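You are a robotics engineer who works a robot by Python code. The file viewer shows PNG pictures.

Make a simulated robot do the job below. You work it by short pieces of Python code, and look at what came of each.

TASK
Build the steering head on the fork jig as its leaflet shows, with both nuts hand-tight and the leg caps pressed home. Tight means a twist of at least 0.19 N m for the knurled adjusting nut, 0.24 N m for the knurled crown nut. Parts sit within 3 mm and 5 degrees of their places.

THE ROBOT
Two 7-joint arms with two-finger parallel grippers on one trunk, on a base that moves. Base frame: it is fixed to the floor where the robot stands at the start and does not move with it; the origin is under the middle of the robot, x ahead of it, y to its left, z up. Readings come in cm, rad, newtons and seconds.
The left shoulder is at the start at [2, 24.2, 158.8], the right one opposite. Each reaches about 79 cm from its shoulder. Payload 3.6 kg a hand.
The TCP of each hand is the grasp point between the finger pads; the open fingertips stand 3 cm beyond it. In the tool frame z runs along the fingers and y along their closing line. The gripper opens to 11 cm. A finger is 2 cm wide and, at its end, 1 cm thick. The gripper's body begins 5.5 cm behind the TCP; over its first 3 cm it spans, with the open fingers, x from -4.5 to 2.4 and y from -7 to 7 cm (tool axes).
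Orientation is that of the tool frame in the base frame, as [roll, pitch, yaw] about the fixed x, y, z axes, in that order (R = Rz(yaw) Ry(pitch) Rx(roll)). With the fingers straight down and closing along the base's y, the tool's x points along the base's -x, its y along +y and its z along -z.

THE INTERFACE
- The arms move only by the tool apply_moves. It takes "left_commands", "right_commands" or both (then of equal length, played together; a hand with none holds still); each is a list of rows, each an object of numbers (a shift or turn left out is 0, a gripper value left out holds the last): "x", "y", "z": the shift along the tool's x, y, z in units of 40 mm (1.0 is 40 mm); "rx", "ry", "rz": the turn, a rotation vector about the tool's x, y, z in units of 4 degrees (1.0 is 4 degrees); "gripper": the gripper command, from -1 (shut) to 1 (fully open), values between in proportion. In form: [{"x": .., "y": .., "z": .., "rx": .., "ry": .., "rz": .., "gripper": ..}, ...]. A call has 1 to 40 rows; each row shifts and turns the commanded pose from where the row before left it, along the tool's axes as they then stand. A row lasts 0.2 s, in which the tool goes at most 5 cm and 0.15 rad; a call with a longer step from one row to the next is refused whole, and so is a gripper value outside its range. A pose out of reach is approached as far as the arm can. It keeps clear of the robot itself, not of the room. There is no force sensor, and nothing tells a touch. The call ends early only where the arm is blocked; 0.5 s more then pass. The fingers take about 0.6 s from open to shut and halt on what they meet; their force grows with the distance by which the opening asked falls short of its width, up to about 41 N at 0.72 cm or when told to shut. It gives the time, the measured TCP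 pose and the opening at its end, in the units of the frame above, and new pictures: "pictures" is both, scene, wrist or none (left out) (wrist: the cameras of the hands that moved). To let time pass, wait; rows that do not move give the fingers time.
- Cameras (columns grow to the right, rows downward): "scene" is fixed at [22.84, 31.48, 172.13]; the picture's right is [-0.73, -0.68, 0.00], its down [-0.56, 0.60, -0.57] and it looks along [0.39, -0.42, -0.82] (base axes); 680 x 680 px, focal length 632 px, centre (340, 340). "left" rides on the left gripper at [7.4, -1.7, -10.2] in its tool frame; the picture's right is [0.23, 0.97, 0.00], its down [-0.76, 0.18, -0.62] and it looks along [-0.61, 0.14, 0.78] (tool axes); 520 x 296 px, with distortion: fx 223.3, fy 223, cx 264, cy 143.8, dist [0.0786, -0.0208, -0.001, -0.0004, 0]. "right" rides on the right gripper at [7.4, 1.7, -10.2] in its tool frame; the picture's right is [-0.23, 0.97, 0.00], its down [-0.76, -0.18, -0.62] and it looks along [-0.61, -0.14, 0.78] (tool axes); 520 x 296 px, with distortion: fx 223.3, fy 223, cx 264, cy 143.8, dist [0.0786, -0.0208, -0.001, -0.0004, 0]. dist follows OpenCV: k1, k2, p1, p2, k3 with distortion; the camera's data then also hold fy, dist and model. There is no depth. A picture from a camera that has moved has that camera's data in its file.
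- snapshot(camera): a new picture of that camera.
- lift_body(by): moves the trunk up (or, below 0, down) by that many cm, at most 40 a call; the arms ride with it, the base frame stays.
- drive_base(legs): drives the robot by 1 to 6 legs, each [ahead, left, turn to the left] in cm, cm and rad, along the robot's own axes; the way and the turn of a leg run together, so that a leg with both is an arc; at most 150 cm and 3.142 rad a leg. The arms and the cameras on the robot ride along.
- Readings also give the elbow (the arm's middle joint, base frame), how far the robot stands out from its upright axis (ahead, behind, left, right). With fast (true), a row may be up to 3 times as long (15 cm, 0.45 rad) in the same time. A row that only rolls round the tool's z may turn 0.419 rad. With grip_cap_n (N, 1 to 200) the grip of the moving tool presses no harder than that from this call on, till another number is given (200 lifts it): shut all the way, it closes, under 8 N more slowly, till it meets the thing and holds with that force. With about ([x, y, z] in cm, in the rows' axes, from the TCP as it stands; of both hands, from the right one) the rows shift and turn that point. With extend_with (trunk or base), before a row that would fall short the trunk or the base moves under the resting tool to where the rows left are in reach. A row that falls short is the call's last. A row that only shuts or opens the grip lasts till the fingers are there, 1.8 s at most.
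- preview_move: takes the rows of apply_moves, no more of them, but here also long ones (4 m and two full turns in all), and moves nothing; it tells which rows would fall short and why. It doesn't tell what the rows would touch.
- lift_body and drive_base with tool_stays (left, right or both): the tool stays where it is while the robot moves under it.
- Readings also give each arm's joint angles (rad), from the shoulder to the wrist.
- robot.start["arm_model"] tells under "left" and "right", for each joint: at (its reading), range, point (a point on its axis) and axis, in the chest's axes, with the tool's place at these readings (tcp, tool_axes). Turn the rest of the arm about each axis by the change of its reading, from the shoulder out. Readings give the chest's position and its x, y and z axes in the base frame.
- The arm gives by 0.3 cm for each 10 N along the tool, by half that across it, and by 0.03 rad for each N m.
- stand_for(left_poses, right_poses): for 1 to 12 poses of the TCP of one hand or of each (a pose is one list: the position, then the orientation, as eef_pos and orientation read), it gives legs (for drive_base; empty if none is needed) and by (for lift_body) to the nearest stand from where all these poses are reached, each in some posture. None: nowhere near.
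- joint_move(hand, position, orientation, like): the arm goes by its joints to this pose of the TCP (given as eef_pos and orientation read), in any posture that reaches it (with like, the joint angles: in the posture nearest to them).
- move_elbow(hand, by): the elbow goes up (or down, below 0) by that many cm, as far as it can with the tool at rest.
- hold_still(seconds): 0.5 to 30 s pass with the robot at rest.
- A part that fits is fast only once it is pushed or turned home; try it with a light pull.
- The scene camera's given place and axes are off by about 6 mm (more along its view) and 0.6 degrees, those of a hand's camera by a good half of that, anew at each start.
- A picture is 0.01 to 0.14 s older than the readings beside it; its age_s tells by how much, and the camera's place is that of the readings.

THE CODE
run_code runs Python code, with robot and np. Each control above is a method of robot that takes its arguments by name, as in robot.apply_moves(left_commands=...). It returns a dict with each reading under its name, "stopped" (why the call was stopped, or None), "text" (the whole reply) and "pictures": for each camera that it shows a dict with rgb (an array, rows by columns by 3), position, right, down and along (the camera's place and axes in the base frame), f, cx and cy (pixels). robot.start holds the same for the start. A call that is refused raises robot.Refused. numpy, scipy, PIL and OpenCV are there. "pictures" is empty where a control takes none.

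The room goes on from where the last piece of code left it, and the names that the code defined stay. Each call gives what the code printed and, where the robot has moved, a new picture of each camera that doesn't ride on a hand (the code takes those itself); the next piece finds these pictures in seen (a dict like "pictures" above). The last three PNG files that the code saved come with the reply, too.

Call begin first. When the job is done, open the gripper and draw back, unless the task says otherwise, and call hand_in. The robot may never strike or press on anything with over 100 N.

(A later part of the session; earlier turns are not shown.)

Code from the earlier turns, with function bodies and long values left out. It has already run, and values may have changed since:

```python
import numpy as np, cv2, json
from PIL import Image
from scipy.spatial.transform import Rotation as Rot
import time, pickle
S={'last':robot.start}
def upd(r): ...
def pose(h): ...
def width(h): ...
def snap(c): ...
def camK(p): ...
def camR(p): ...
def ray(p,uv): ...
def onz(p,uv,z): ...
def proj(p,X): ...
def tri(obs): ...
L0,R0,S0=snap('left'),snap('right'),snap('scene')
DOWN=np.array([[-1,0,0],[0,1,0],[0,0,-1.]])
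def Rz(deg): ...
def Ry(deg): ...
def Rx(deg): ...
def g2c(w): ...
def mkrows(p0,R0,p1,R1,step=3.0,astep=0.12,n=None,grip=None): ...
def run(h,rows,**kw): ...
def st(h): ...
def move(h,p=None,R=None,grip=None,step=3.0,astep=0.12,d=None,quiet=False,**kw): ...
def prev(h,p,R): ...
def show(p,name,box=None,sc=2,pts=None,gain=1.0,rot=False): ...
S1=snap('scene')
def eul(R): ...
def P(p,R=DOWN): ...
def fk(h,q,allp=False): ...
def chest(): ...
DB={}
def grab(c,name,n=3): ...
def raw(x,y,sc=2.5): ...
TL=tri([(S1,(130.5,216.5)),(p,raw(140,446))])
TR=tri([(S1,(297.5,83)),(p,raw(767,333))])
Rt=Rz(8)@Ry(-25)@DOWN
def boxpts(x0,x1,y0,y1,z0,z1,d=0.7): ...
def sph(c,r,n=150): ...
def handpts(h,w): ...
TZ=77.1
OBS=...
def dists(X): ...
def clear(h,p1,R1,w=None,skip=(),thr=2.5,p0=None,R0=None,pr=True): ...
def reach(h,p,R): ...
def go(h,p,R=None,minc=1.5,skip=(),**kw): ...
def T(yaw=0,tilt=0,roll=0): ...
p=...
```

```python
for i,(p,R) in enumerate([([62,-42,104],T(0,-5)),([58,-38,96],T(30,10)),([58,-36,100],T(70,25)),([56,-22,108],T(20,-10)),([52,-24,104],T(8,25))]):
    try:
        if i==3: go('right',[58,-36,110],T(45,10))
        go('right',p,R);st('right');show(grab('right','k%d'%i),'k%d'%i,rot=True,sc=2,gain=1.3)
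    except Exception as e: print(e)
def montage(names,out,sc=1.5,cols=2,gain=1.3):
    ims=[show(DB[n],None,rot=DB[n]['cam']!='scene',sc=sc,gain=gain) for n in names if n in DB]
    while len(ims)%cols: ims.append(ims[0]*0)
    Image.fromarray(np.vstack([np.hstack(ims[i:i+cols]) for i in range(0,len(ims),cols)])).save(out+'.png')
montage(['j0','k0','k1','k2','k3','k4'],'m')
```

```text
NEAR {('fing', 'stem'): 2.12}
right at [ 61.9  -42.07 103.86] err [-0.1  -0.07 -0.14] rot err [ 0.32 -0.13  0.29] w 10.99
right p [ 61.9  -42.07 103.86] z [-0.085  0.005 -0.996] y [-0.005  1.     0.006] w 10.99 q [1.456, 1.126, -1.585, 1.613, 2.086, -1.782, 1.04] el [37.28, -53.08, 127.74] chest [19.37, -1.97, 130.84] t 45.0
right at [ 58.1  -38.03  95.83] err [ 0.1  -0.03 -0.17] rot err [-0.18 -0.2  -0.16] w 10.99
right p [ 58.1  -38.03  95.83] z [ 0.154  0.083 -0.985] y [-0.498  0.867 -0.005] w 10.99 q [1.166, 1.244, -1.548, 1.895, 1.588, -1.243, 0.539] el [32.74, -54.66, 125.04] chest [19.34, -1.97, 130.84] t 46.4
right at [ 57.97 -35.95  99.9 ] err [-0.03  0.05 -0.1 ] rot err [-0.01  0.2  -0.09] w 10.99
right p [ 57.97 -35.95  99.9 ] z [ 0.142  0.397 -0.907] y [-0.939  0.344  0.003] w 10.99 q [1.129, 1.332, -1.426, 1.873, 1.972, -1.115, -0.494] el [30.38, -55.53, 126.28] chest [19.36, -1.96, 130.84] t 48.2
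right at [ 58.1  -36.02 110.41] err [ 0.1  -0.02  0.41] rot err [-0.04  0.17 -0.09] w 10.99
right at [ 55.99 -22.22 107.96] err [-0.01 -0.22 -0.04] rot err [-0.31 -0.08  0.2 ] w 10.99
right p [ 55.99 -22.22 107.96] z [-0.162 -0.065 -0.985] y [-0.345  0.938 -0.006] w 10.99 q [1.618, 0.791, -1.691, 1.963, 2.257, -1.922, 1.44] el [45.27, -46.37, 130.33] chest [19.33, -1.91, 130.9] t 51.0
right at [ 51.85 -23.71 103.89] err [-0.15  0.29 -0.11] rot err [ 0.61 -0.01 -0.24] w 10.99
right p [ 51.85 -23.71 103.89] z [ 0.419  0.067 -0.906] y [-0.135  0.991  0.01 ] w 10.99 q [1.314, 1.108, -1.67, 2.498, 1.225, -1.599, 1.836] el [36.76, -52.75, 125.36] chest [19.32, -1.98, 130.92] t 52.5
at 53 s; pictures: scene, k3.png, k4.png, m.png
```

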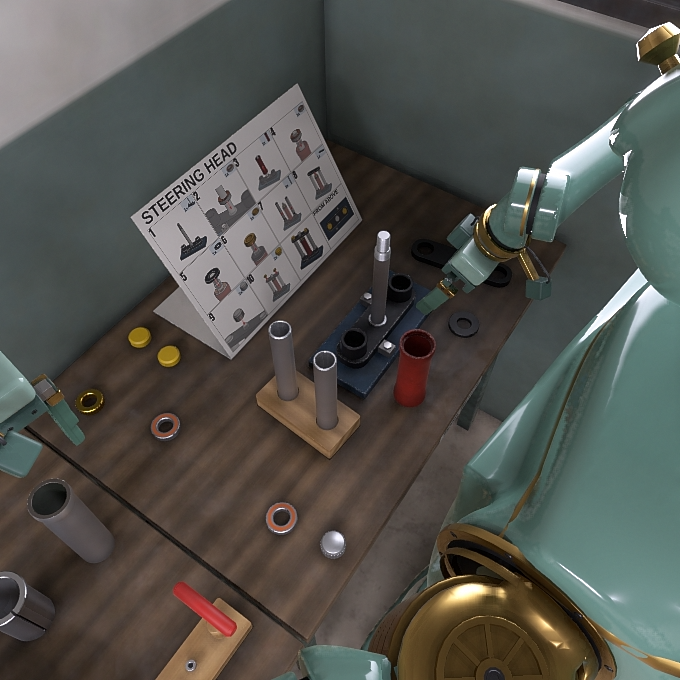

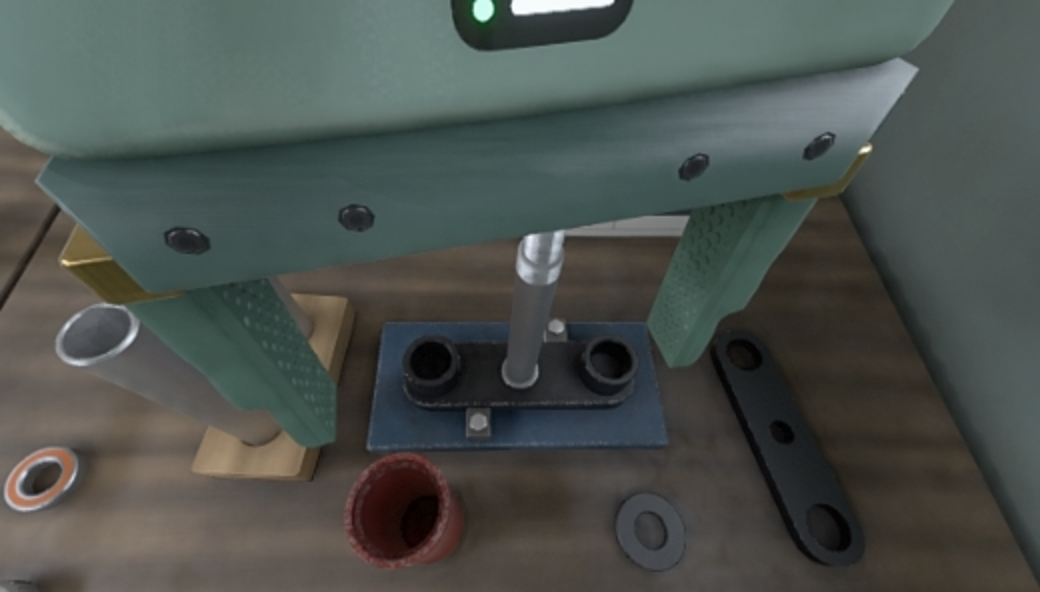

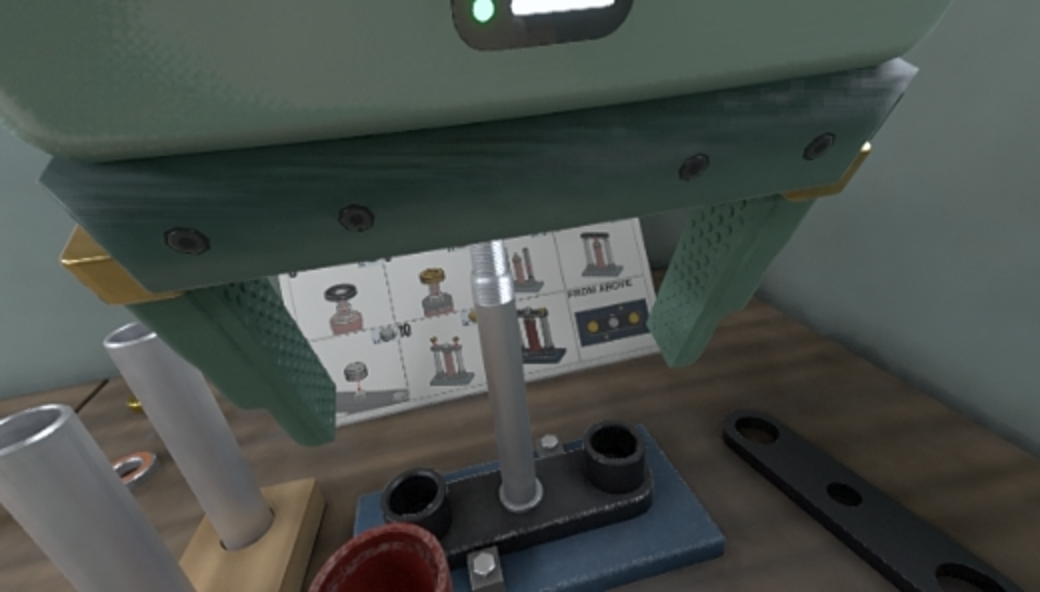

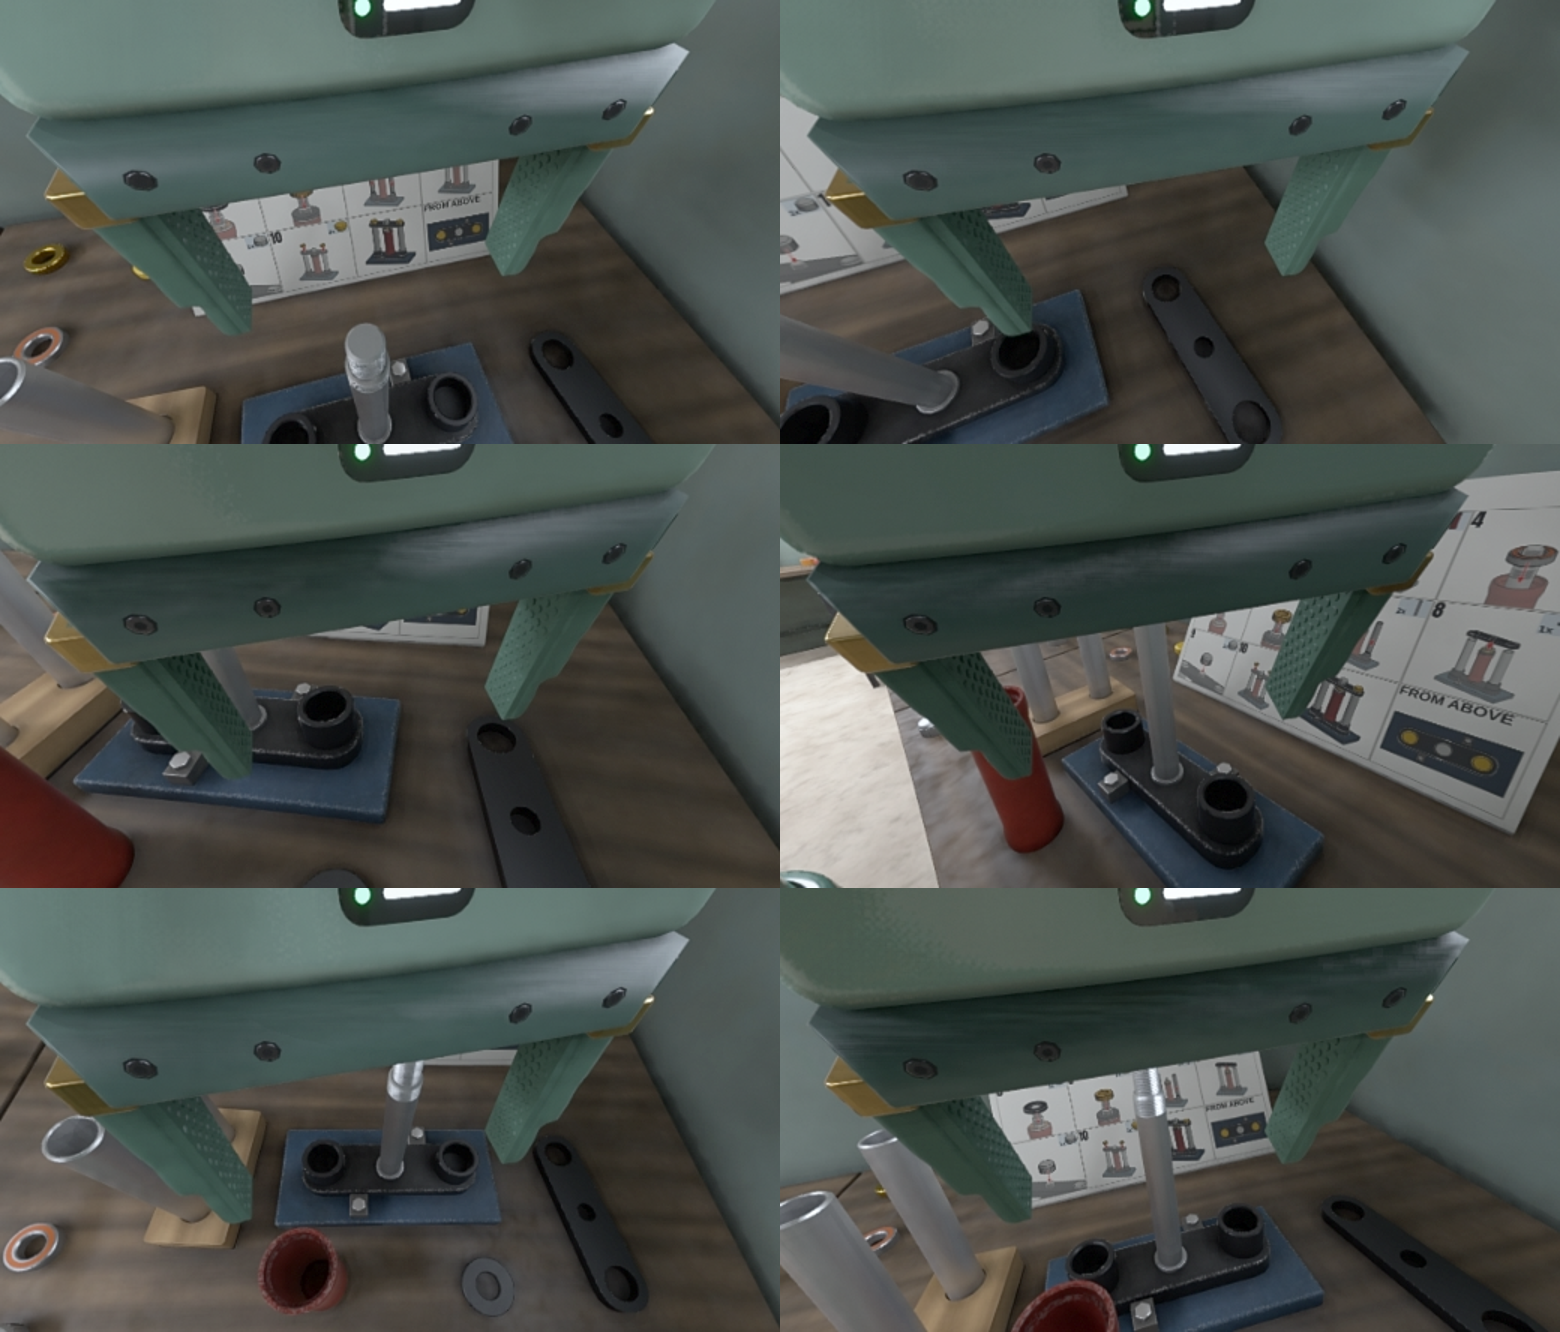

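```python
from scipy.optimize import least_squares
from scipy import ndimage as ndi
from scipy.sparse import lil_matrix
# nominal mounts from the first pictures
def nominal(p,h):
    tp=np.array(robot.start[h+'_eef_pos']);tR=Rot.from_euler('xyz',robot.start[h+'_orientation']).as_matrix()
    return tR.T@(np.array(p['position'])-tp), tR.T@camR(p)
for n in ['a0','a1','j0','j2','k2']:
    p=DB[n];print(p['tR'].T@(p['position']-p['tp']),(p['tR'].T@camR(p)).ravel())
print(nominal(L0,'left'))
def gmask(cam):
    m=np.ones((740,1300),np.uint8)
    if cam=='right':
        poly=[(0,0),(1200,0),(1160,90),(1095,200),(1030,255),(940,395),(905,410),(870,465),(830,468),(800,410),(855,270),(350,355),(428,480),(425,560),(370,568),(325,522),(295,518),(150,390),(70,335),(40,225),(0,180)]
    else:
        poly=[(110,0),(1300,0),(1300,170),(1290,255),(1220,330),(1160,385),(1120,390),(990,510),(945,512),(910,555),(860,555),(852,470),(935,340),(425,255),(482,395),(455,458),(410,455),(345,380),(235,220),(140,70)]
    cv2.fillPoly(m,[np.array(poly)],0)
    return cv2.resize(m,(520,296),interpolation=cv2.INTER_NEAREST)[::-1,::-1].copy()
GM={'right':gmask('right'),'left':gmask('left'),'scene':np.ones((680,680),np.uint8)}
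S1['cam']='scene';DB['S1']=S1
LO=np.array([79.81,-0.75,77.2]);ex=np.array([86.06,-42.85,77.2])-LO;ex/=np.linalg.norm(ex);ey=np.array([94.76,1.62,104.0])-LO;ey-=ex*(ex@ey);ey/=np.linalg.norm(ey)
LP=dict(o=LO,R=np.c_[ex,ey,np.cross(ex,ey)])
RES=0.05;NU,NV=880,640
def l2w(ab): return LP['o']+np.asarray(ab)@LP['R'][:,:2].T
def gray(p): return cv2.cvtColor(p['rgb'],cv2.COLOR_RGB2GRAY).astype(np.float32)
def fproj(p,X):
    K,d=camK(p);Xc=(np.asarray(X,float)-np.array(p['position']))@camR(p)
    z=Xc[...,2];x=Xc[...,0]/z;y=Xc[...,1]/z;r2=x*x+y*y;k=1+d[0]*r2+d[1]*r2*r2
    xd=x*k+2*d[2]*x*y+d[3]*(r2+2*x*x);yd=y*k+d[2]*(r2+2*y*y)+2*d[3]*x*y
    uv=np.stack([K[0,0]*xd+K[0,2],K[1,1]*yd+K[1,2]],-1)
    uv[(z<1)|(r2>2.6)]=-1000
    return uv
GA,GB=np.meshgrid(np.arange(NU)*RES-0.5,np.arange(NV)*RES-0.5)
def rectify(p):
    X=l2w(np.stack([GA,GB],-1));uv=fproj(p,X).astype(np.float32)
    g=cv2.remap(np.log(gray(p)+10),uv[...,0],uv[...,1],cv2.INTER_CUBIC)
    m=cv2.remap(cv2.erode(GM[p['cam']],np.ones((3,3)),borderValue=0),uv[...,0],uv[...,1],cv2.INTER_NEAREST)
    du=np.gradient(uv,axis=1);dv=np.gradient(uv,axis=0)
    sc=np.sqrt(np.abs(du[...,0]*dv[...,1]-du[...,1]*dv[...,0]))
    return g,m,sc
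names=['S1','a0','a1','a2','a3','a4','j0','j1','j2','j3','k0','k2','k4']
ims=[]
for n in names[:12]:
    g,m,sc=rectify(DB[n]);ims.append(cv2.resize((np.exp(g)*m*1.3).clip(0,255).astype(np.uint8)[::-1],None,fx=.45,fy=.45))
Image.fromarray(np.vstack([np.hstack(ims[i:i+4]) for i in(0,4,8)])).save('m.png')
```

```text
[  7.438   1.648 -10.333] [-0.226 -0.763 -0.606  0.974 -0.176 -0.142  0.001 -0.622  0.783]
[  7.401   1.626 -10.165] [-0.226 -0.762 -0.606  0.974 -0.177 -0.141  0.001 -0.623  0.782]
[  7.308   1.56  -10.131] [-0.228 -0.761 -0.608  0.974 -0.18  -0.14  -0.003 -0.624  0.782]
[  7.439   1.624 -10.22 ] [-0.225 -0.762 -0.607  0.974 -0.175 -0.141  0.001 -0.623  0.782]
[  7.162   1.855 -10.335] [-0.226 -0.763 -0.606  0.974 -0.175 -0.143  0.003 -0.623  0.782]
(array([  7.359,  -1.63 , -10.312]), array([[ 0.227, -0.762, -0.607],
       [ 0.974,  0.178,  0.142],
       [-0.   , -0.623,  0.782]]))
at 53 s; pictures: m.png
```

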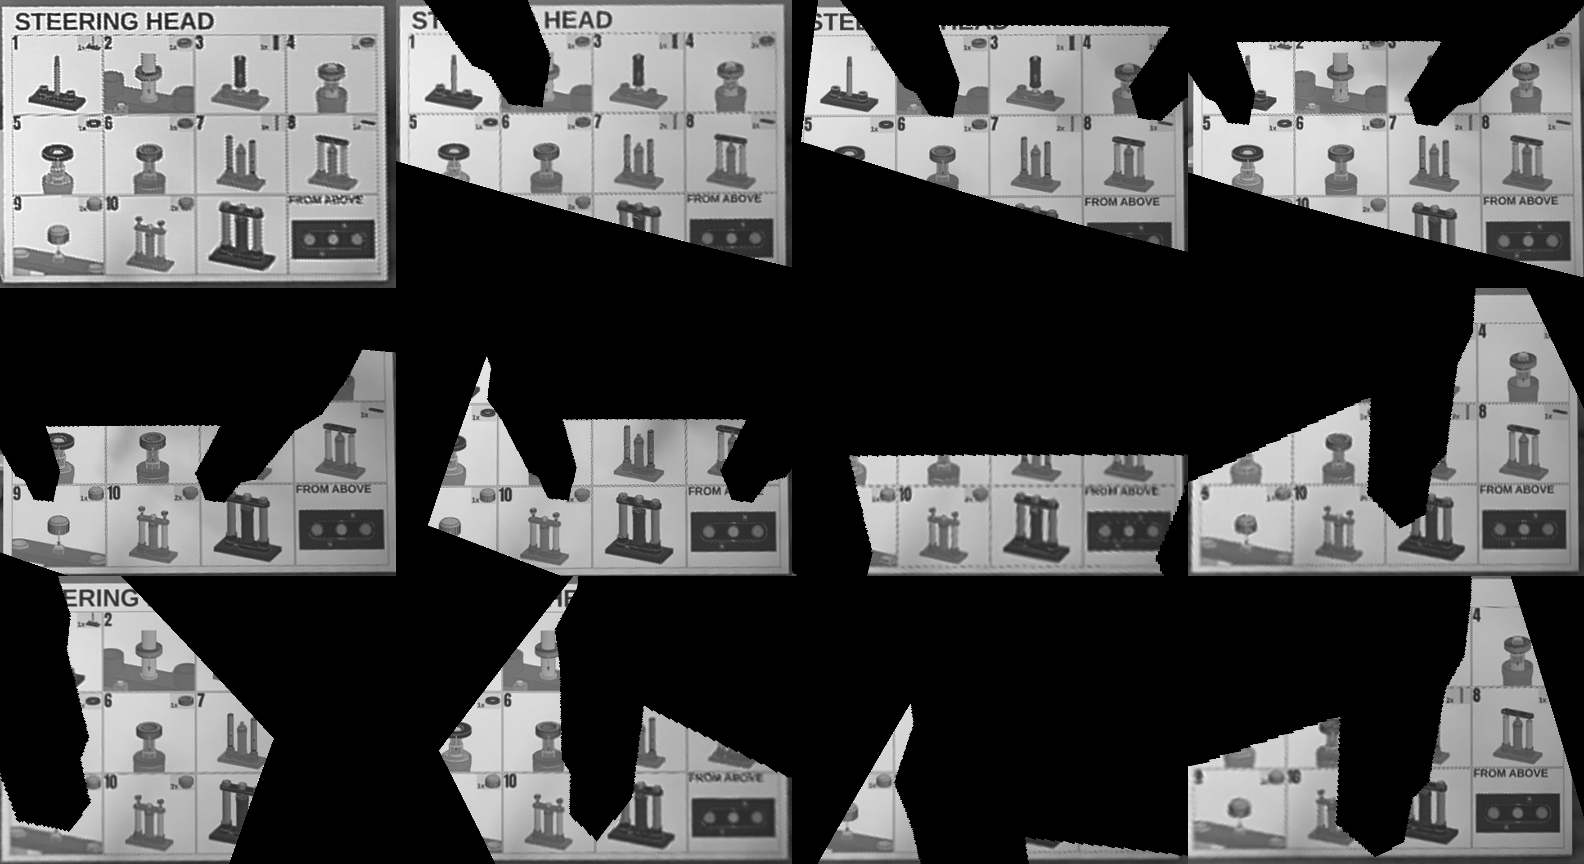

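```python
def subpix(c):
    j,i=np.unravel_index(np.argmax(c),c.shape)
    if i in(0,c.shape[1]-1) or j in(0,c.shape[0]-1): return None
    A=c[j-1:j+2,i-1:i+2].astype(float)
    g=np.array([A[1,2]-A[1,0],A[2,1]-A[0,1]])/2
    H=np.array([[A[1,2]+A[1,0]-2*A[1,1],(A[2,2]+A[0,0]-A[0,2]-A[2,0])/4],[0,A[2,1]+A[0,1]-2*A[1,1]]]);H[1,0]=H[0,1]
    if np.linalg.eigvalsh(H).max()>-1e-5: return None
    d=-np.linalg.solve(H,g)
    if np.abs(d).max()>1.2: return None
    return np.array([i,j])+d,c[j,i]
def hp(g,m,s=2.5):
    m=m.astype(np.float32);return ndi.gaussian_filter(g*m,s)/np.maximum(ndi.gaussian_filter(m,s),1e-3)
g0,m0,_=rectify(DB['S1'])
g0=hp(g0,m0,3);mk=np.zeros_like(m0);mk[45:-45,45:-50]=1
FP=cv2.goodFeaturesToTrack(g0,140,0.02,26,mask=mk,blockSize=21).reshape(-1,2).astype(int)
print(len(FP))
HW=24
def tracks(names,sr=16,thr=0.9):
    Rv={}
    for n in names:
        g,m,sc=rectify(DB[n]);Rv[n]=(hp(g,m),m,sc)
    obs=[]
    for k,(u,v) in enumerate(FP):
        ok=[n for n in names if Rv[n][1][v-HW-3:v+HW+4,u-HW-3:u+HW+4].all()]
        if len(ok)<2: continue
        ref=max([n for n in ok],key=lambda n:Rv[n][2][v,u]*(0.5 if DB[n]['cam']=='left' else 1))
        t=Rv[ref][0][v-HW:v+HW+1,u-HW:u+HW+1]
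        for n in ok:
            if n==ref: d=np.zeros(2)
            else:
                a=np.pad(Rv[n][0],sr,mode='edge')[v-HW:v+HW+2*sr+1,u-HW:u+HW+2*sr+1]
                r=subpix(cv2.matchTemplate(a,t,cv2.TM_CCOEFF_NORMED))
                if r is None or r[1]<thr: continue
                d=r[0]-sr
            obs.append((n,k,fproj(DB[n],l2w((np.array([u,v])+d)*RES-0.5)[None])[0]))
    return obs
for n in DB:
    p=DB[n];p.setdefault('pos0',np.array(p['position'],float));p.setdefault('R0',Rot.from_matrix(camR(p)).as_matrix())
def setcam(p,pos,R):
    p['position']=pos;p['right'],p['down'],p['along']=R[:,0],R[:,1],R[:,2]
MT={'right':np.zeros(6),'left':np.zeros(6),'scene':np.zeros(6)}
def corrected(p,m,e=np.zeros(6)):
    R=p['R0']@Rot.from_rotvec(m[3:6]).as_matrix();pos=p['pos0']+p['R0']@m[:3]
    return pos+e[:3],Rot.from_rotvec(e[3:]).as_matrix()@R
def BA(names,obs,sp=0.07,sr=0.001,intr=False):
    ks=sorted({k for n,k,uv in obs});ki={k:i for i,k in enumerate(ks)}
    cams=['right','left','scene'];nv=len(names)
    G={n:(np.array([ki[k] for m,k,uv in obs if m==n],int),np.array([uv for m,k,uv in obs if m==n]).reshape(-1,2)) for n in names}
    x0=np.r_[np.concatenate([MT[c] for c in cams]),np.zeros(3),np.zeros(6*nv),(FP[ks]*RES-0.5).ravel(),np.zeros(6)]
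    def un(x):
        ab=x[21+6*nv:-6].reshape(-1,2);h=x[18]+x[19]*(ab[:,0]-21)+x[20]*(ab[:,1]-15)
        return l2w(ab)+h[:,None]*LP['R'][:,2]
    def f(x,split=False):
        X=un(x);out=[]
        for i,n in enumerate(names):
            p=dict(DB[n]);c=cams.index(p['cam']);e=x[21+6*i:27+6*i]
            setcam(p,*corrected(p,x[6*c:6*c+6],e))
            if intr and c<2:
                a=x[-6:][3*c:3*c+3];p['f']*=1+a[0];p['fy']*=1+a[0];p['cx']+=a[1];p['cy']+=a[2]
            out.append(((fproj(p,X[G[n][0]])-G[n][1])/0.2).ravel() if len(G[n][0]) else np.zeros(0))
        if split: return out
        E=x[21:21+6*nv].reshape(-1,6)/np.r_[[sp]*3,[sr]*3]
        M=x[:18].reshape(3,6)/np.array([[.4]*3+[.008]*3]*2+[[1.]*3+[.015]*3])
        return np.r_[np.concatenate(out),E.ravel(),M.ravel(),x[-6:]/[.01,2,2,.01,2,2]]
    s=least_squares(f,x0,loss='soft_l1',f_scale=2,x_scale='jac',max_nfev=40);x=s.x
    cov=np.linalg.pinv(s.jac.T@s.jac);sd=np.sqrt(np.diag(cov))
    for c in range(3): print(cams[c],x[6*c:6*c+3],np.degrees(x[6*c+3:6*c+6]),'sd',sd[6*c:6*c+3],np.degrees(sd[6*c+3:6*c+6]))
    print('plane',x[18:21],'intr',x[-6:],sd[-6:],'cost',s.cost)
    for i,(n,r) in enumerate(zip(names,f(x,True))):
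        e=x[21+6*i:27+6*i];print(n,len(r)//2,'rms %.2f'%(0.2*np.sqrt(np.mean(r**2)) if len(r) else 0),e[:3],np.degrees(e[3:]))
    return x
obs=tracks(names);print(len(obs))
t=time.time();x=BA(names,obs);print(time.time()-t)
```

```text
137
639
right [-0.087  0.21  -0.403] [-0.112 -0.058  0.198] sd [0.056 0.102 0.093] [0.044 0.075 0.08 ]
left [ 0. -0. -0.] [ 0.  0. -0.] sd [0.4 0.4 0.4] [0.458 0.458 0.458]
scene [ 0.504 -0.47   0.603] [0.058 0.037 0.249] sd [0.198 0.179 0.231] [0.091 0.105 0.108]
plane [ 1.137 -0.001 -0.008] intr [0. 0. 0. 0. 0. 0.] [0.01 2.   2.   0.01 2.   2.  ] cost 68.21477687717274
S1 124 rms 0.05 [ 0.001 -0.004 -0.001] [ 0.    -0.001 -0.001]
a0 76 rms 0.06 [-0.029  0.    -0.063] [ 0.014  0.107 -0.061]
a1 49 rms 0.04 [0.045 0.04  0.023] [ 0.049 -0.004 -0.025]
a2 52 rms 0.05 [-0.044 -0.013 -0.01 ] [ 0.014  0.013 -0.044]
a3 43 rms 0.08 [ 0.043 -0.084  0.012] [ 0.021 -0.044 -0.07 ]
a4 33 rms 0.06 [ 0.068 -0.015  0.062] [ 0.01  -0.018 -0.008]
j0 38 rms 0.08 [0.032 0.064 0.029] [-0.027 -0.036  0.059]
j1 64 rms 0.06 [-0.019  0.038 -0.016] [ 0.011 -0.003  0.062]
j2 46 rms 0.04 [-0.01   0.003 -0.045] [-0.011  0.014  0.017]
j3 33 rms 0.05 [-0.062 -0.01   0.022] [-0.014  0.007  0.008]
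k0 2 rms 0.06 [-0.046  0.02  -0.019] [0.001 0.024 0.021]
k2 27 rms 0.05 [ 0.006 -0.064 -0.073] [-0.024  0.033  0.003]
k4 52 rms 0.09 [0.016 0.017 0.079] [-0.057 -0.055  0.05 ]
11.796108484268188
at 53 s; pictures: none, as the robot has not moved
```

```python
go('right',[52,-36,110],T(8,15))
go('left',[66,18,114],T(0,10))
views=[([74,4,110],T(-20,25)),([76,-4,106],T(-10,20)),([76,0,104],T(-55,20)),([79,14,98],T(-10,10)),([79,13,90],T(-45,20)),([60,14,108],T(-75,25)),([56,10,107],T(-30,0))]
for i,(p,R) in enumerate(views):
    try:
        if i==5: go('left',[75,14,108],T(-45,20))
        go('left',p,R);grab('left','l%d'%i)
    except Exception as e: print(i,e)
st('left')
montage(['l%d'%i for i in range(7)],'m')
```

```text
right at [ 52.2  -36.06 110.02] err [ 0.2  -0.06  0.02] rot err [-0.15  0.02  0.3 ] w 10.99
left at [ 66.01  18.15 113.82] err [ 0.01  0.15 -0.18] rot err [ 0.15 -0.03 -0.18] w 10.99
left at [ 74.09   4.01 110.04] err [0.09 0.01 0.04] rot err [-0.1   0.12  0.14] w 10.99
left at [ 75.96  -4.1  106.06] err [-0.04 -0.1   0.06] rot err [-0.09 -0.04  0.08] w 10.99
left at [ 76.05  -0.08 104.14] err [ 0.05 -0.08  0.14] rot err [ 0.1  -0.04  0.11] w 10.99
left at [78.84 13.82 97.86] err [-0.16 -0.18 -0.14] rot err [-0.04 -0.02 -0.07] w 10.99
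left at [79.2  13.16 90.03] err [0.2  0.16 0.03] rot err [ 0.22 -0.05  0.  ] w 10.99
left at [ 75.04  14.   108.  ] err [0.04 0.   0.  ] rot err [-0.01  0.18 -0.29] w 10.99
left at [ 59.95  14.26 108.15] err [-0.05  0.26  0.15] rot err [-0.07 -0.32  0.33] w 10.99
left at [ 56.03   9.78 106.77] err [ 0.03 -0.22 -0.23] rot err [-0.29  0.03  0.06] w 10.99
left p [ 56.03   9.78 106.77] z [-0.001 -0.005 -1.   ] y [ 0.499  0.867 -0.005] w 10.99 q [1.496, 0.613, -1.576, 2.011, 2.03, -1.866, 1.47] el [48.16, 37.87, 127.0] chest [19.37, -1.96, 130.81] t 69.7
at 70 s; pictures: scene, m.png
```

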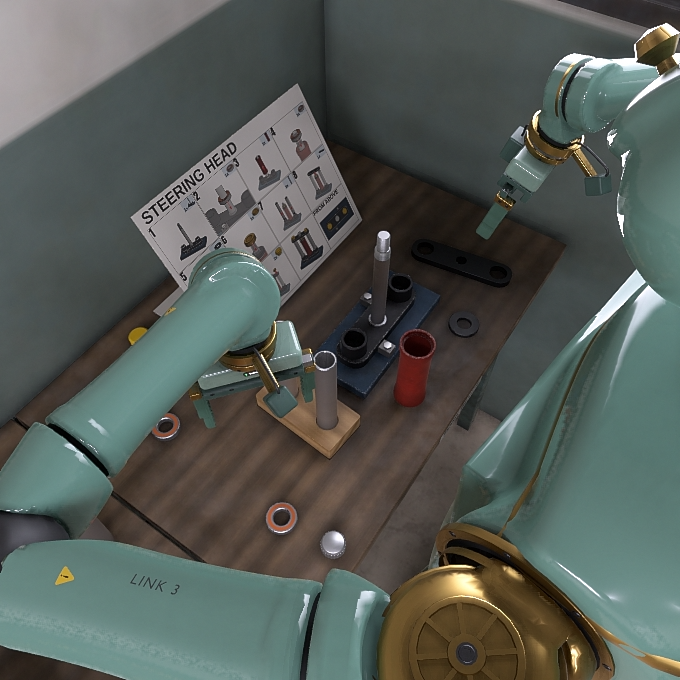

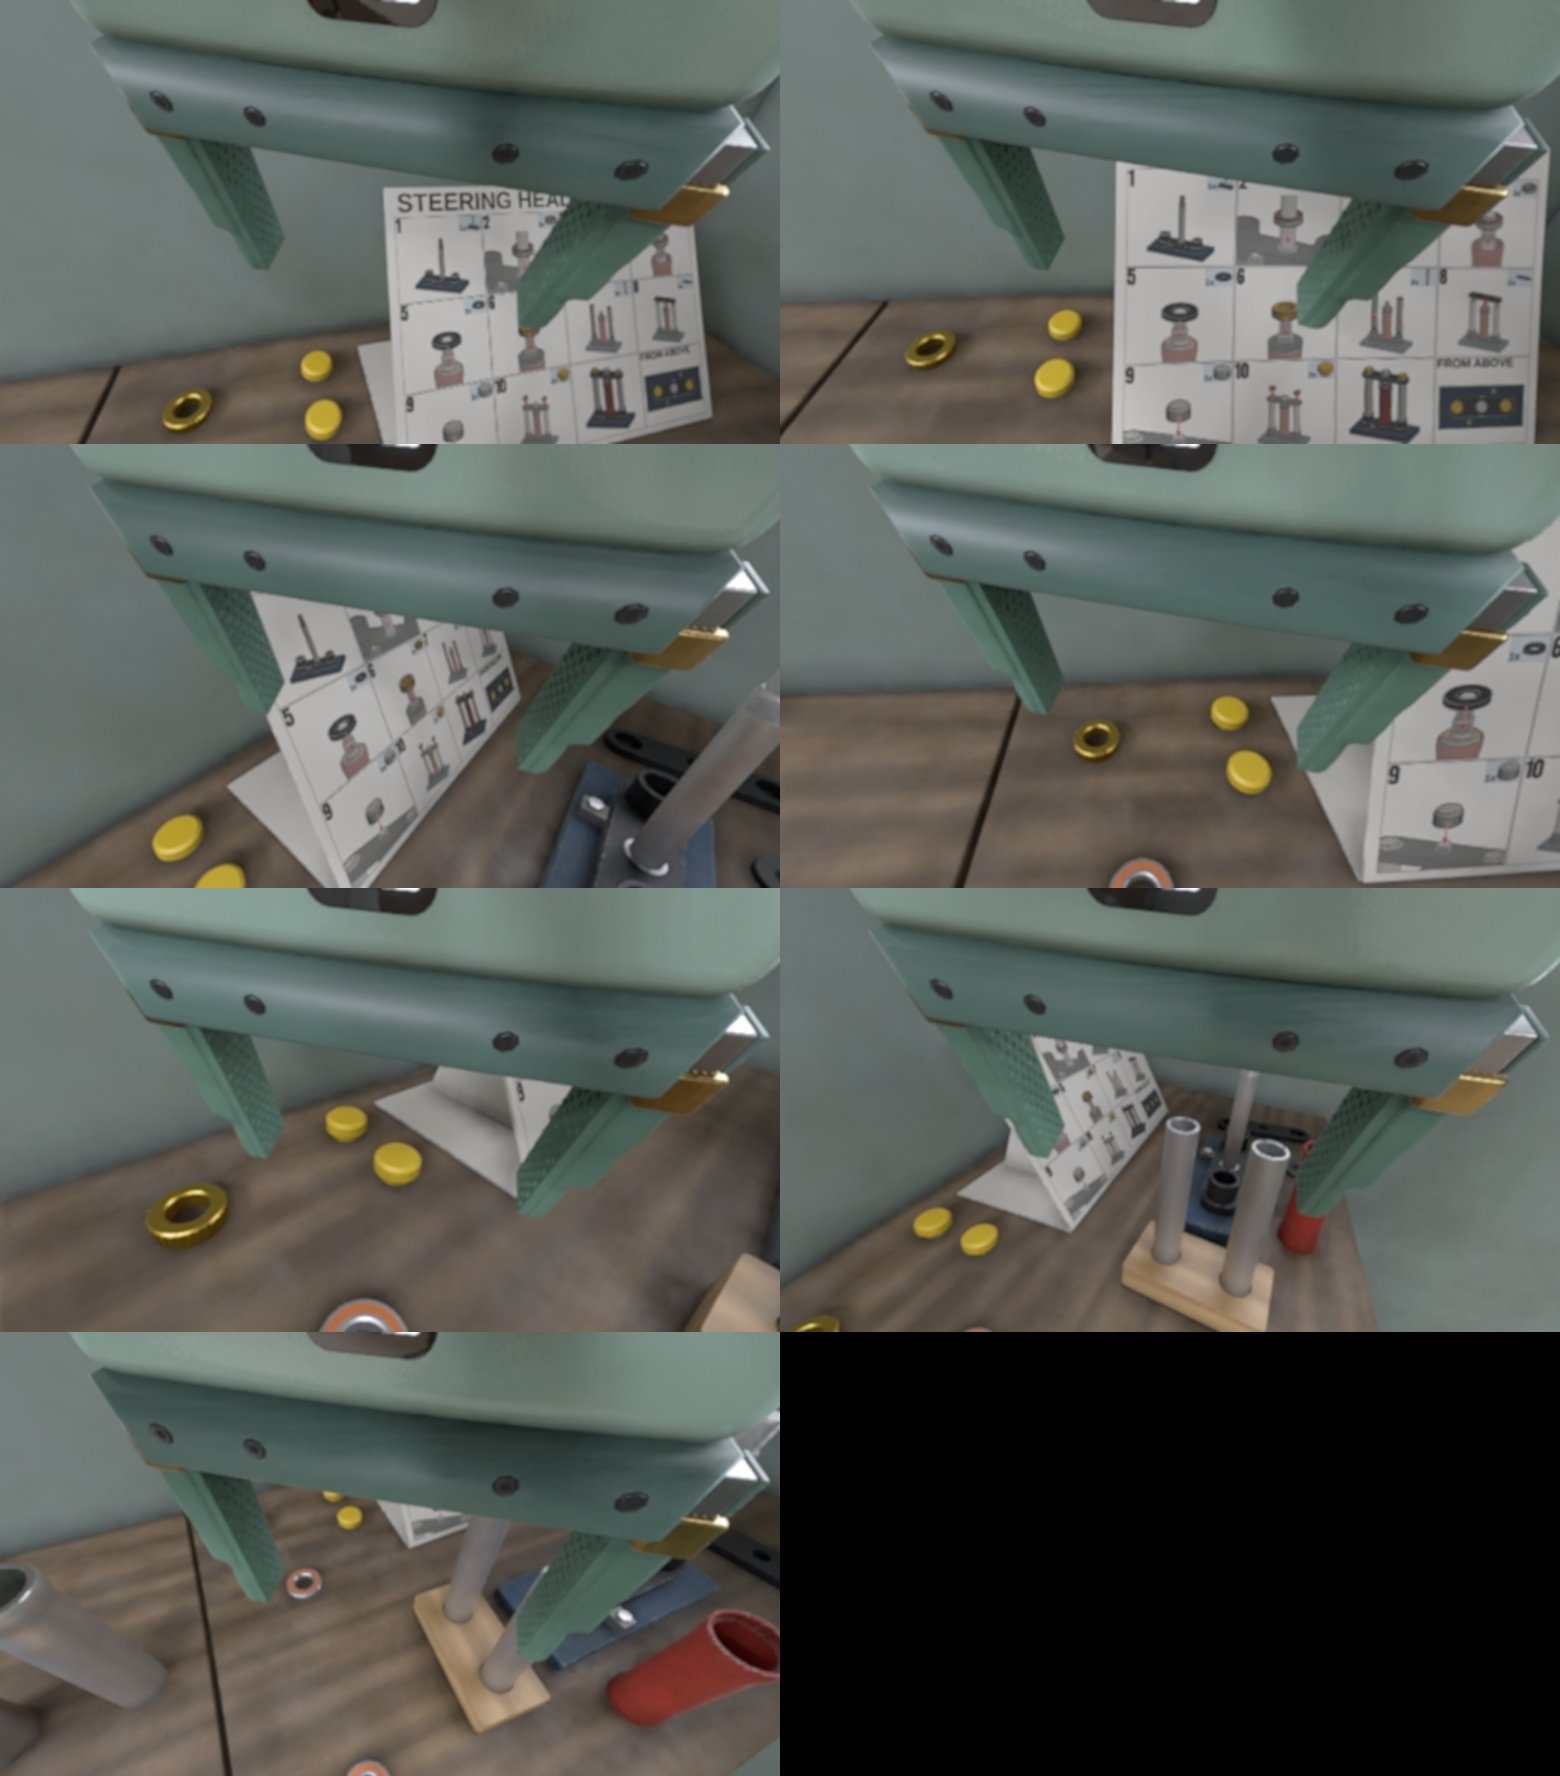

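```python
def prep(p):
    p.setdefault('pos0',np.array(p['position'],float));p.setdefault('R0',Rot.from_matrix(camR(p)).as_matrix())
    setcam(p,*corrected(p,MT[p['cam']]));return p
_grab=grab
def grab(c,name,n=3): return prep(_grab(c,name,n))
views=[([66,-2,112],T(-30,10)),([72,-8,110],T(10,15)),([74,-8,109],T(45,15)),([74,-10,110],T(-30,45,25)),([76,-8,110],T(-90,10,-30)),([74,-10,110],T(-20,25,-30))]
for i,(p,R) in enumerate(views):
    try:
        go('left',p,R);grab('left','l%d'%(i+7))
    except Exception as e: print(i,e)
go('left',[62,14,114],T(-30,15));st('left')
montage(['l%d'%i for i in range(7,13)],'m')
views=[([70,-34,112],T(20,40)),([74,-34,108],T(40,45,30)),([76,-32,110],T(-20,25,-30)),([78,-24,110],T(70,20)),([78,-24,109],T(110,-5,30)),([78,-24,110],T(-50,15))]
for i,(p,R) in enumerate(views):
    try:
        if i==5: go('right',[78,-24,110],T(30,15))
        go('right',p,R);grab('right','b%d'%i)
    except Exception as e: print(i,e)
st('right')
montage(['b%d'%i for i in range(6)],'m2')
```

```text
left at [ 66.02  -2.13 111.97] err [ 0.02 -0.13 -0.03] rot err [ 0.55  0.31 -0.  ] w 10.99
left at [ 71.96  -7.94 110.19] err [-0.04  0.06  0.19] rot err [-0.52 -0.4  -0.1 ] w 10.99
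left at [ 73.93  -8.09 109.04] err [-0.07 -0.09  0.04] rot err [-0.09  0.3   0.22] w 10.99
left at [ 73.96  -9.85 109.98] err [-0.04  0.15 -0.02] rot err [ 0.16 -0.07 -0.11] w 10.99
left hand would fall short: row 9, 10, 11, 12, 13 (row 9: the arm is stretched; short by 0.1 cm and 0.052 rad; no clear posture reaches the last pose from here; it does with the base 20.0 cm ahead and 0.0 to the left; with extend_with the robot looks for a place from which the rows are in reach)
4 reach
left at [ 74.11  -9.96 109.93] err [ 0.11  0.04 -0.07] rot err [-0.43 -0.13 -0.2 ] w 10.99
left at [ 61.97  14.   114.23] err [-0.03  0.    0.23] rot err [0.25 0.04 0.28] w 10.99
left p [ 61.97  14.   114.23] z [ 0.224 -0.124 -0.967] y [0.496 0.868 0.003] w 10.99 q [1.817, 0.785, -1.737, 2.019, 1.948, -1.532, 1.18] el [44.81, 42.42, 134.99] chest [19.34, -1.9, 130.86] t 82.2
right at [ 69.91 -34.02 111.94] err [-0.09 -0.02 -0.06] rot err [-0.08  0.29 -0.18] w 10.99
right at [ 73.93 -33.99 107.99] err [-0.07  0.01 -0.01] rot err [ 0.05 -0.31  0.21] w 10.99
right at [ 76.07 -31.95 110.07] err [0.07 0.05 0.07] rot err [-0.32 -0.11 -0.15] w 10.99
right at [ 77.93 -23.99 110.05] err [-0.07  0.01  0.05] rot err [0.3  0.33 0.03] w 10.99
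right hand would fall short: row 4, 5, 6, 7, 8 (row 4: the arm is stretched; short by 0.1 cm and 0.052 rad; no clear posture reaches the last pose from here; it does with the base 10.0 cm ahead and 0.0 to the left; with extend_with the robot looks for a place from which the rows are in reach)
4 reach
right at [ 78.12 -24.06 109.93] err [ 0.12 -0.06 -0.07] rot err [-0.05 -0.31  0.  ] w 10.99
right at [ 77.97 -23.91 110.19] err [-0.03  0.09  0.19] rot err [0.19 0.11 0.01] w 10.99
right p [ 77.97 -23.91 110.19] z [ 0.164 -0.195 -0.967] y [0.766 0.643 0.001] w 10.99 q [1.684, 0.421, -1.77, 1.124, 1.96, -1.724, 2.128] el [50.97, -36.35, 132.2] chest [19.3, -1.93, 131.11] t 97.5
at 97 s; pictures: scene, m.png, m2.png
```

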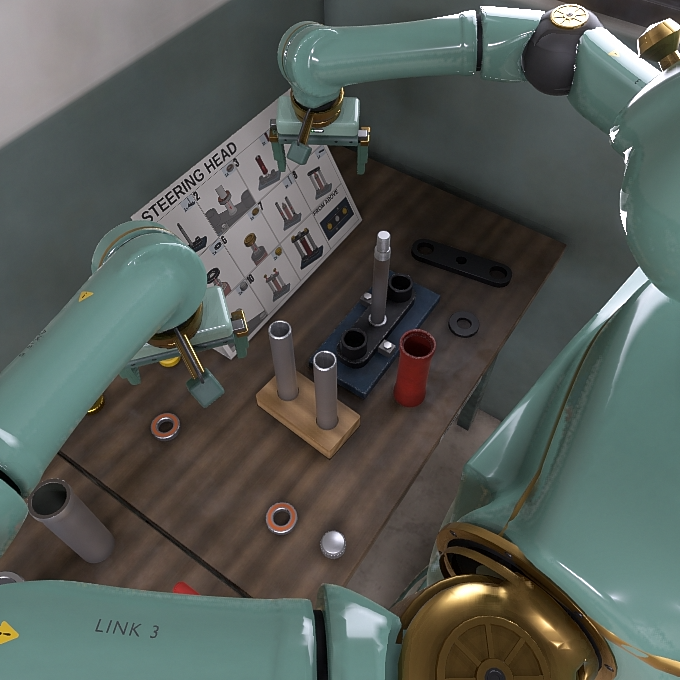

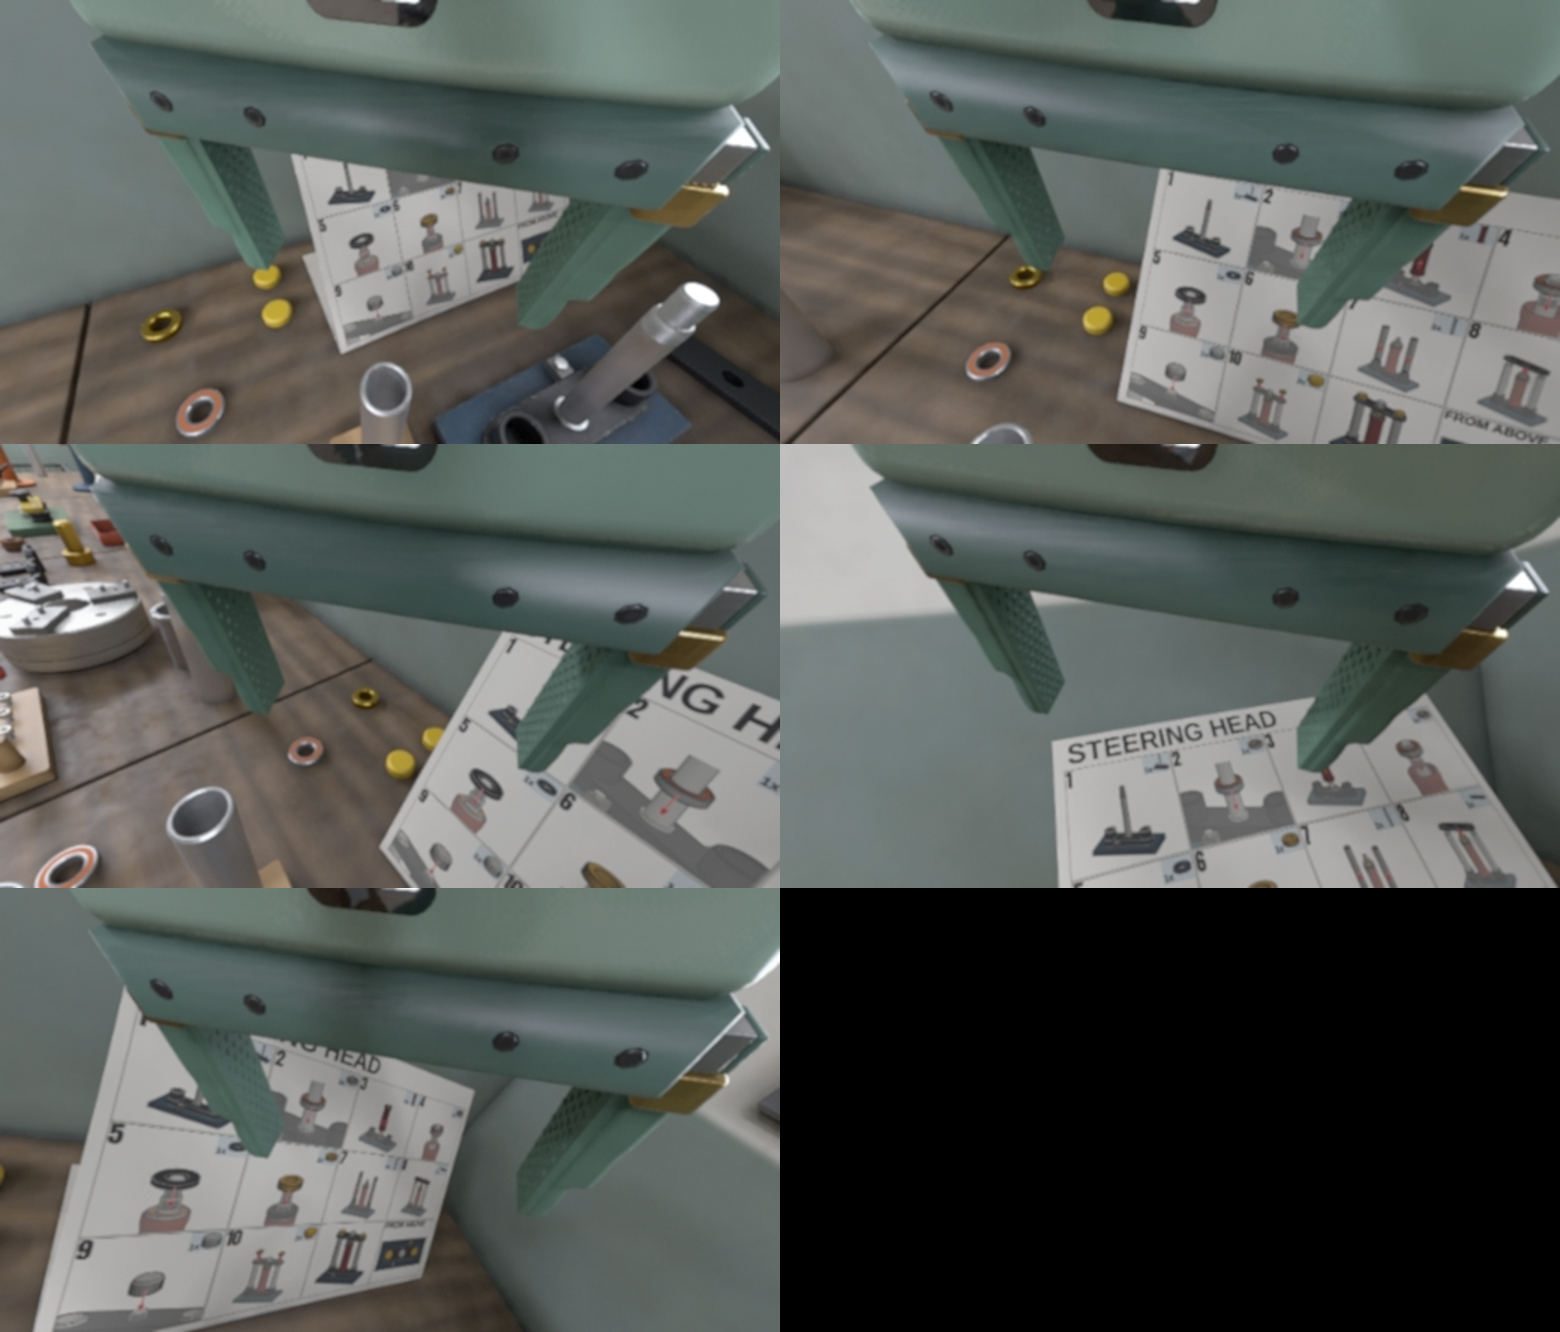

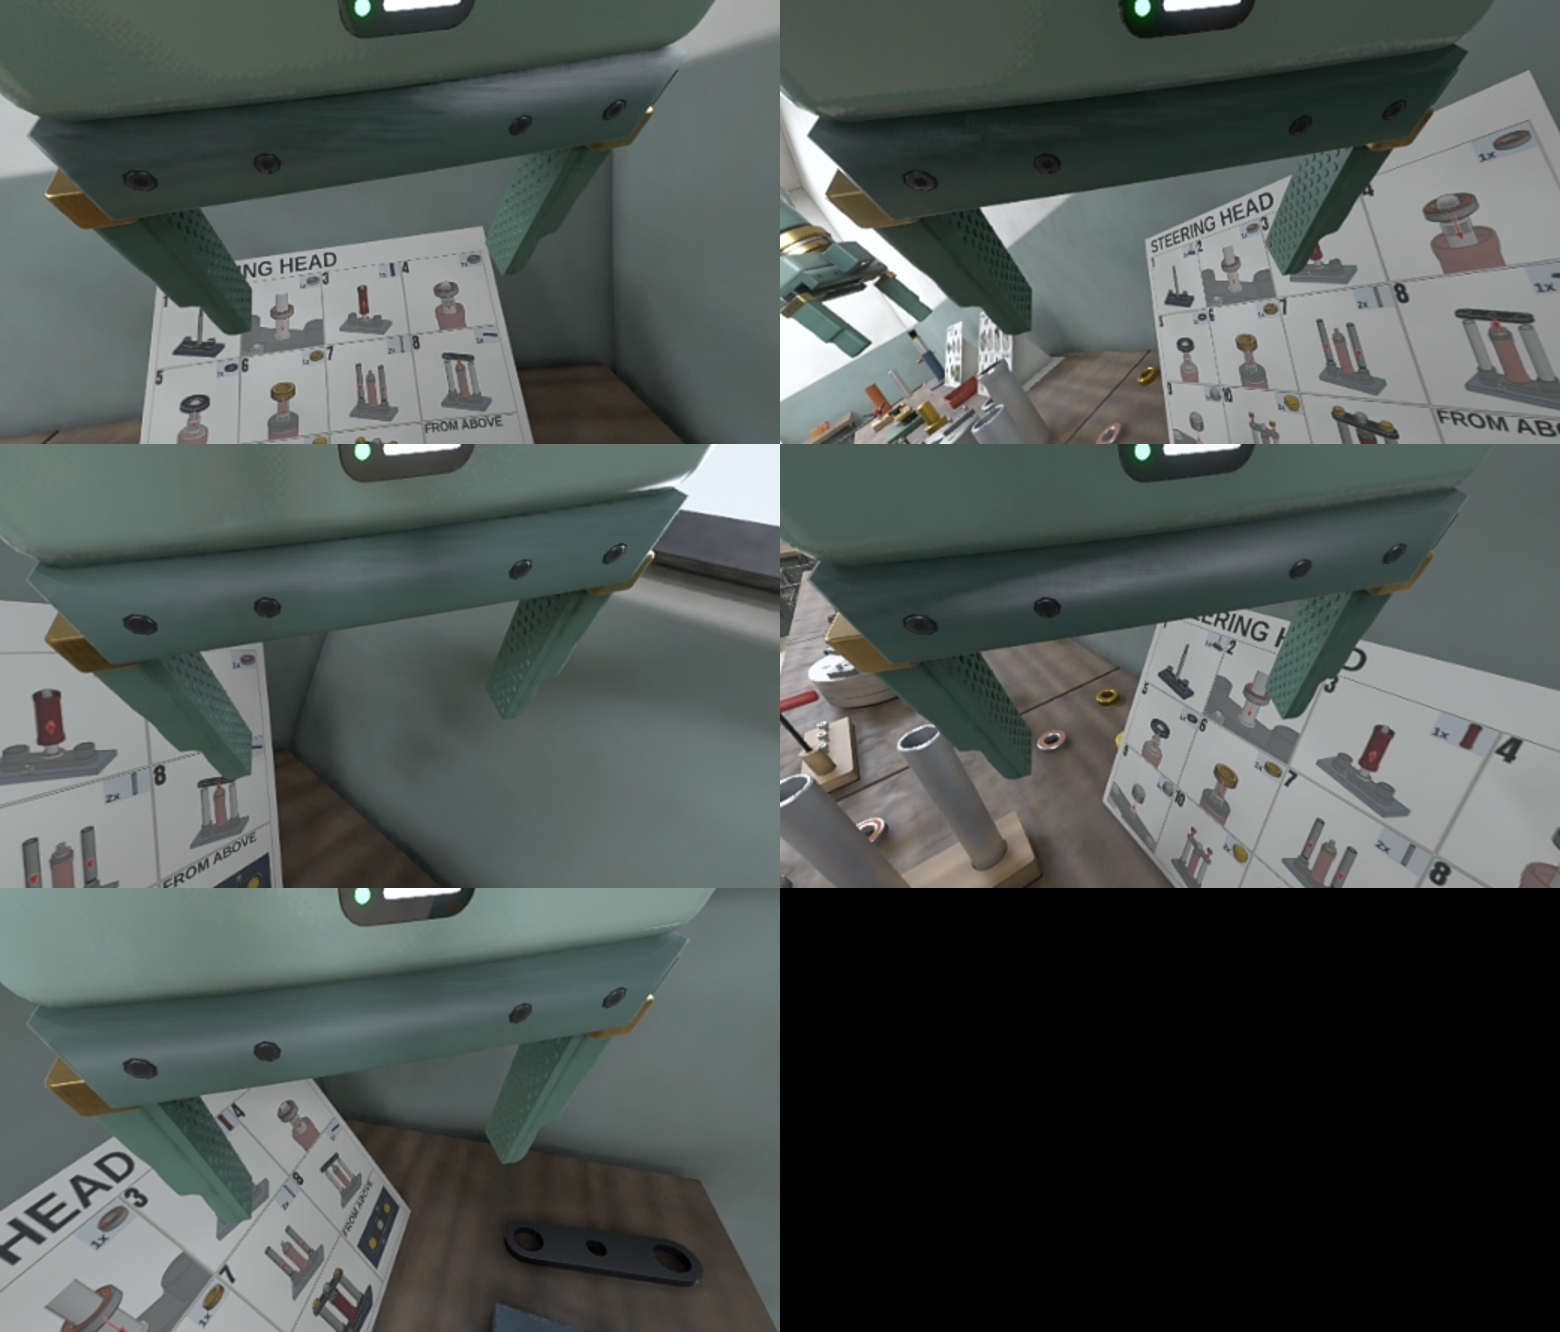

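```python
go('right',[62,-36,112],T(8,15))
NM={}
for h in ['right','left']:
    ps=[p for p in DB.values() if p['cam']==h]
    t=np.array([p['tR'].T@(p['pos0']-p['tp']) for p in ps]);rr=Rot.from_matrix([p['tR'].T@p['R0'] for p in ps]);rm=rr.mean()
    print(h,t.mean(0),t.std(0),(rm.inv()*rr).as_rotvec().std(0));NM[h]=(t.mean(0),rm.as_matrix())
    d=np.array([p['tR'].T@(p['chest'][0]+p['chest'][1]@fk(h,p['q'])[0]-p['tp']) for p in ps]);print('fk',d.mean(0),d.std(0))
def applyBA(x,names):
    for c,k in enumerate(['right','left','scene']): MT[k]=x[6*c:6*c+6].copy()
    R=LP['R'];n=R[:,2]
    o=LP['o']+n*(x[18]-21*x[19]-15*x[20]);e1=R[:,0]+n*x[19];e2=R[:,1]+n*x[20]
    e1/=np.linalg.norm(e1);e2-=e1*(e1@e2);e2/=np.linalg.norm(e2)
    LP['o']=o;LP['R']=np.c_[e1,e2,np.cross(e1,e2)]
    for p in DB.values(): prep(p)
    for i,nm in enumerate(names):
        p=DB[nm];setcam(p,*corrected(p,MT[p['cam']],x[21+6*i:27+6*i]))
applyBA(x,names)
g0,m0,_=rectify(DB['S1']);g0=hp(g0,m0,3)
FP=cv2.goodFeaturesToTrack(g0,120,0.02,28,mask=mk,blockSize=21).reshape(-1,2).astype(int)
names=names+[n for n in ['b0','b1','b2','b3','b5','l0','l1','l2','l3','l5','l7','l8','l9','l10','l12'] if n in DB]
obs=tracks(names,sr=24);print(len(obs))
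t=time.time();x=BA(names,obs,intr=False);print(time.time()-t)
```

```text
right at [ 62.02 -35.96 112.09] err [0.02 0.04 0.09] rot err [-0.32  0.06  0.03] w 10.99
right [  7.378   1.687 -10.147] [0.076 0.078 0.086] [0.001 0.002 0.001]
fk [ 0.007  0.029 -0.063] [0.056 0.049 0.071]
Traceback (most recent call last):
  File "code20", line 6, in <module>
    t=np.array([p['tR'].T@(p['pos0']-p['tp']) for p in ps]);rr=Rot.from_matrix([p['tR'].T@p['R0'] for p in ps]);rm=rr.mean()
                           ~^^^^^^^^
KeyError: 'pos0'
at 100 s; pictures: scene
```

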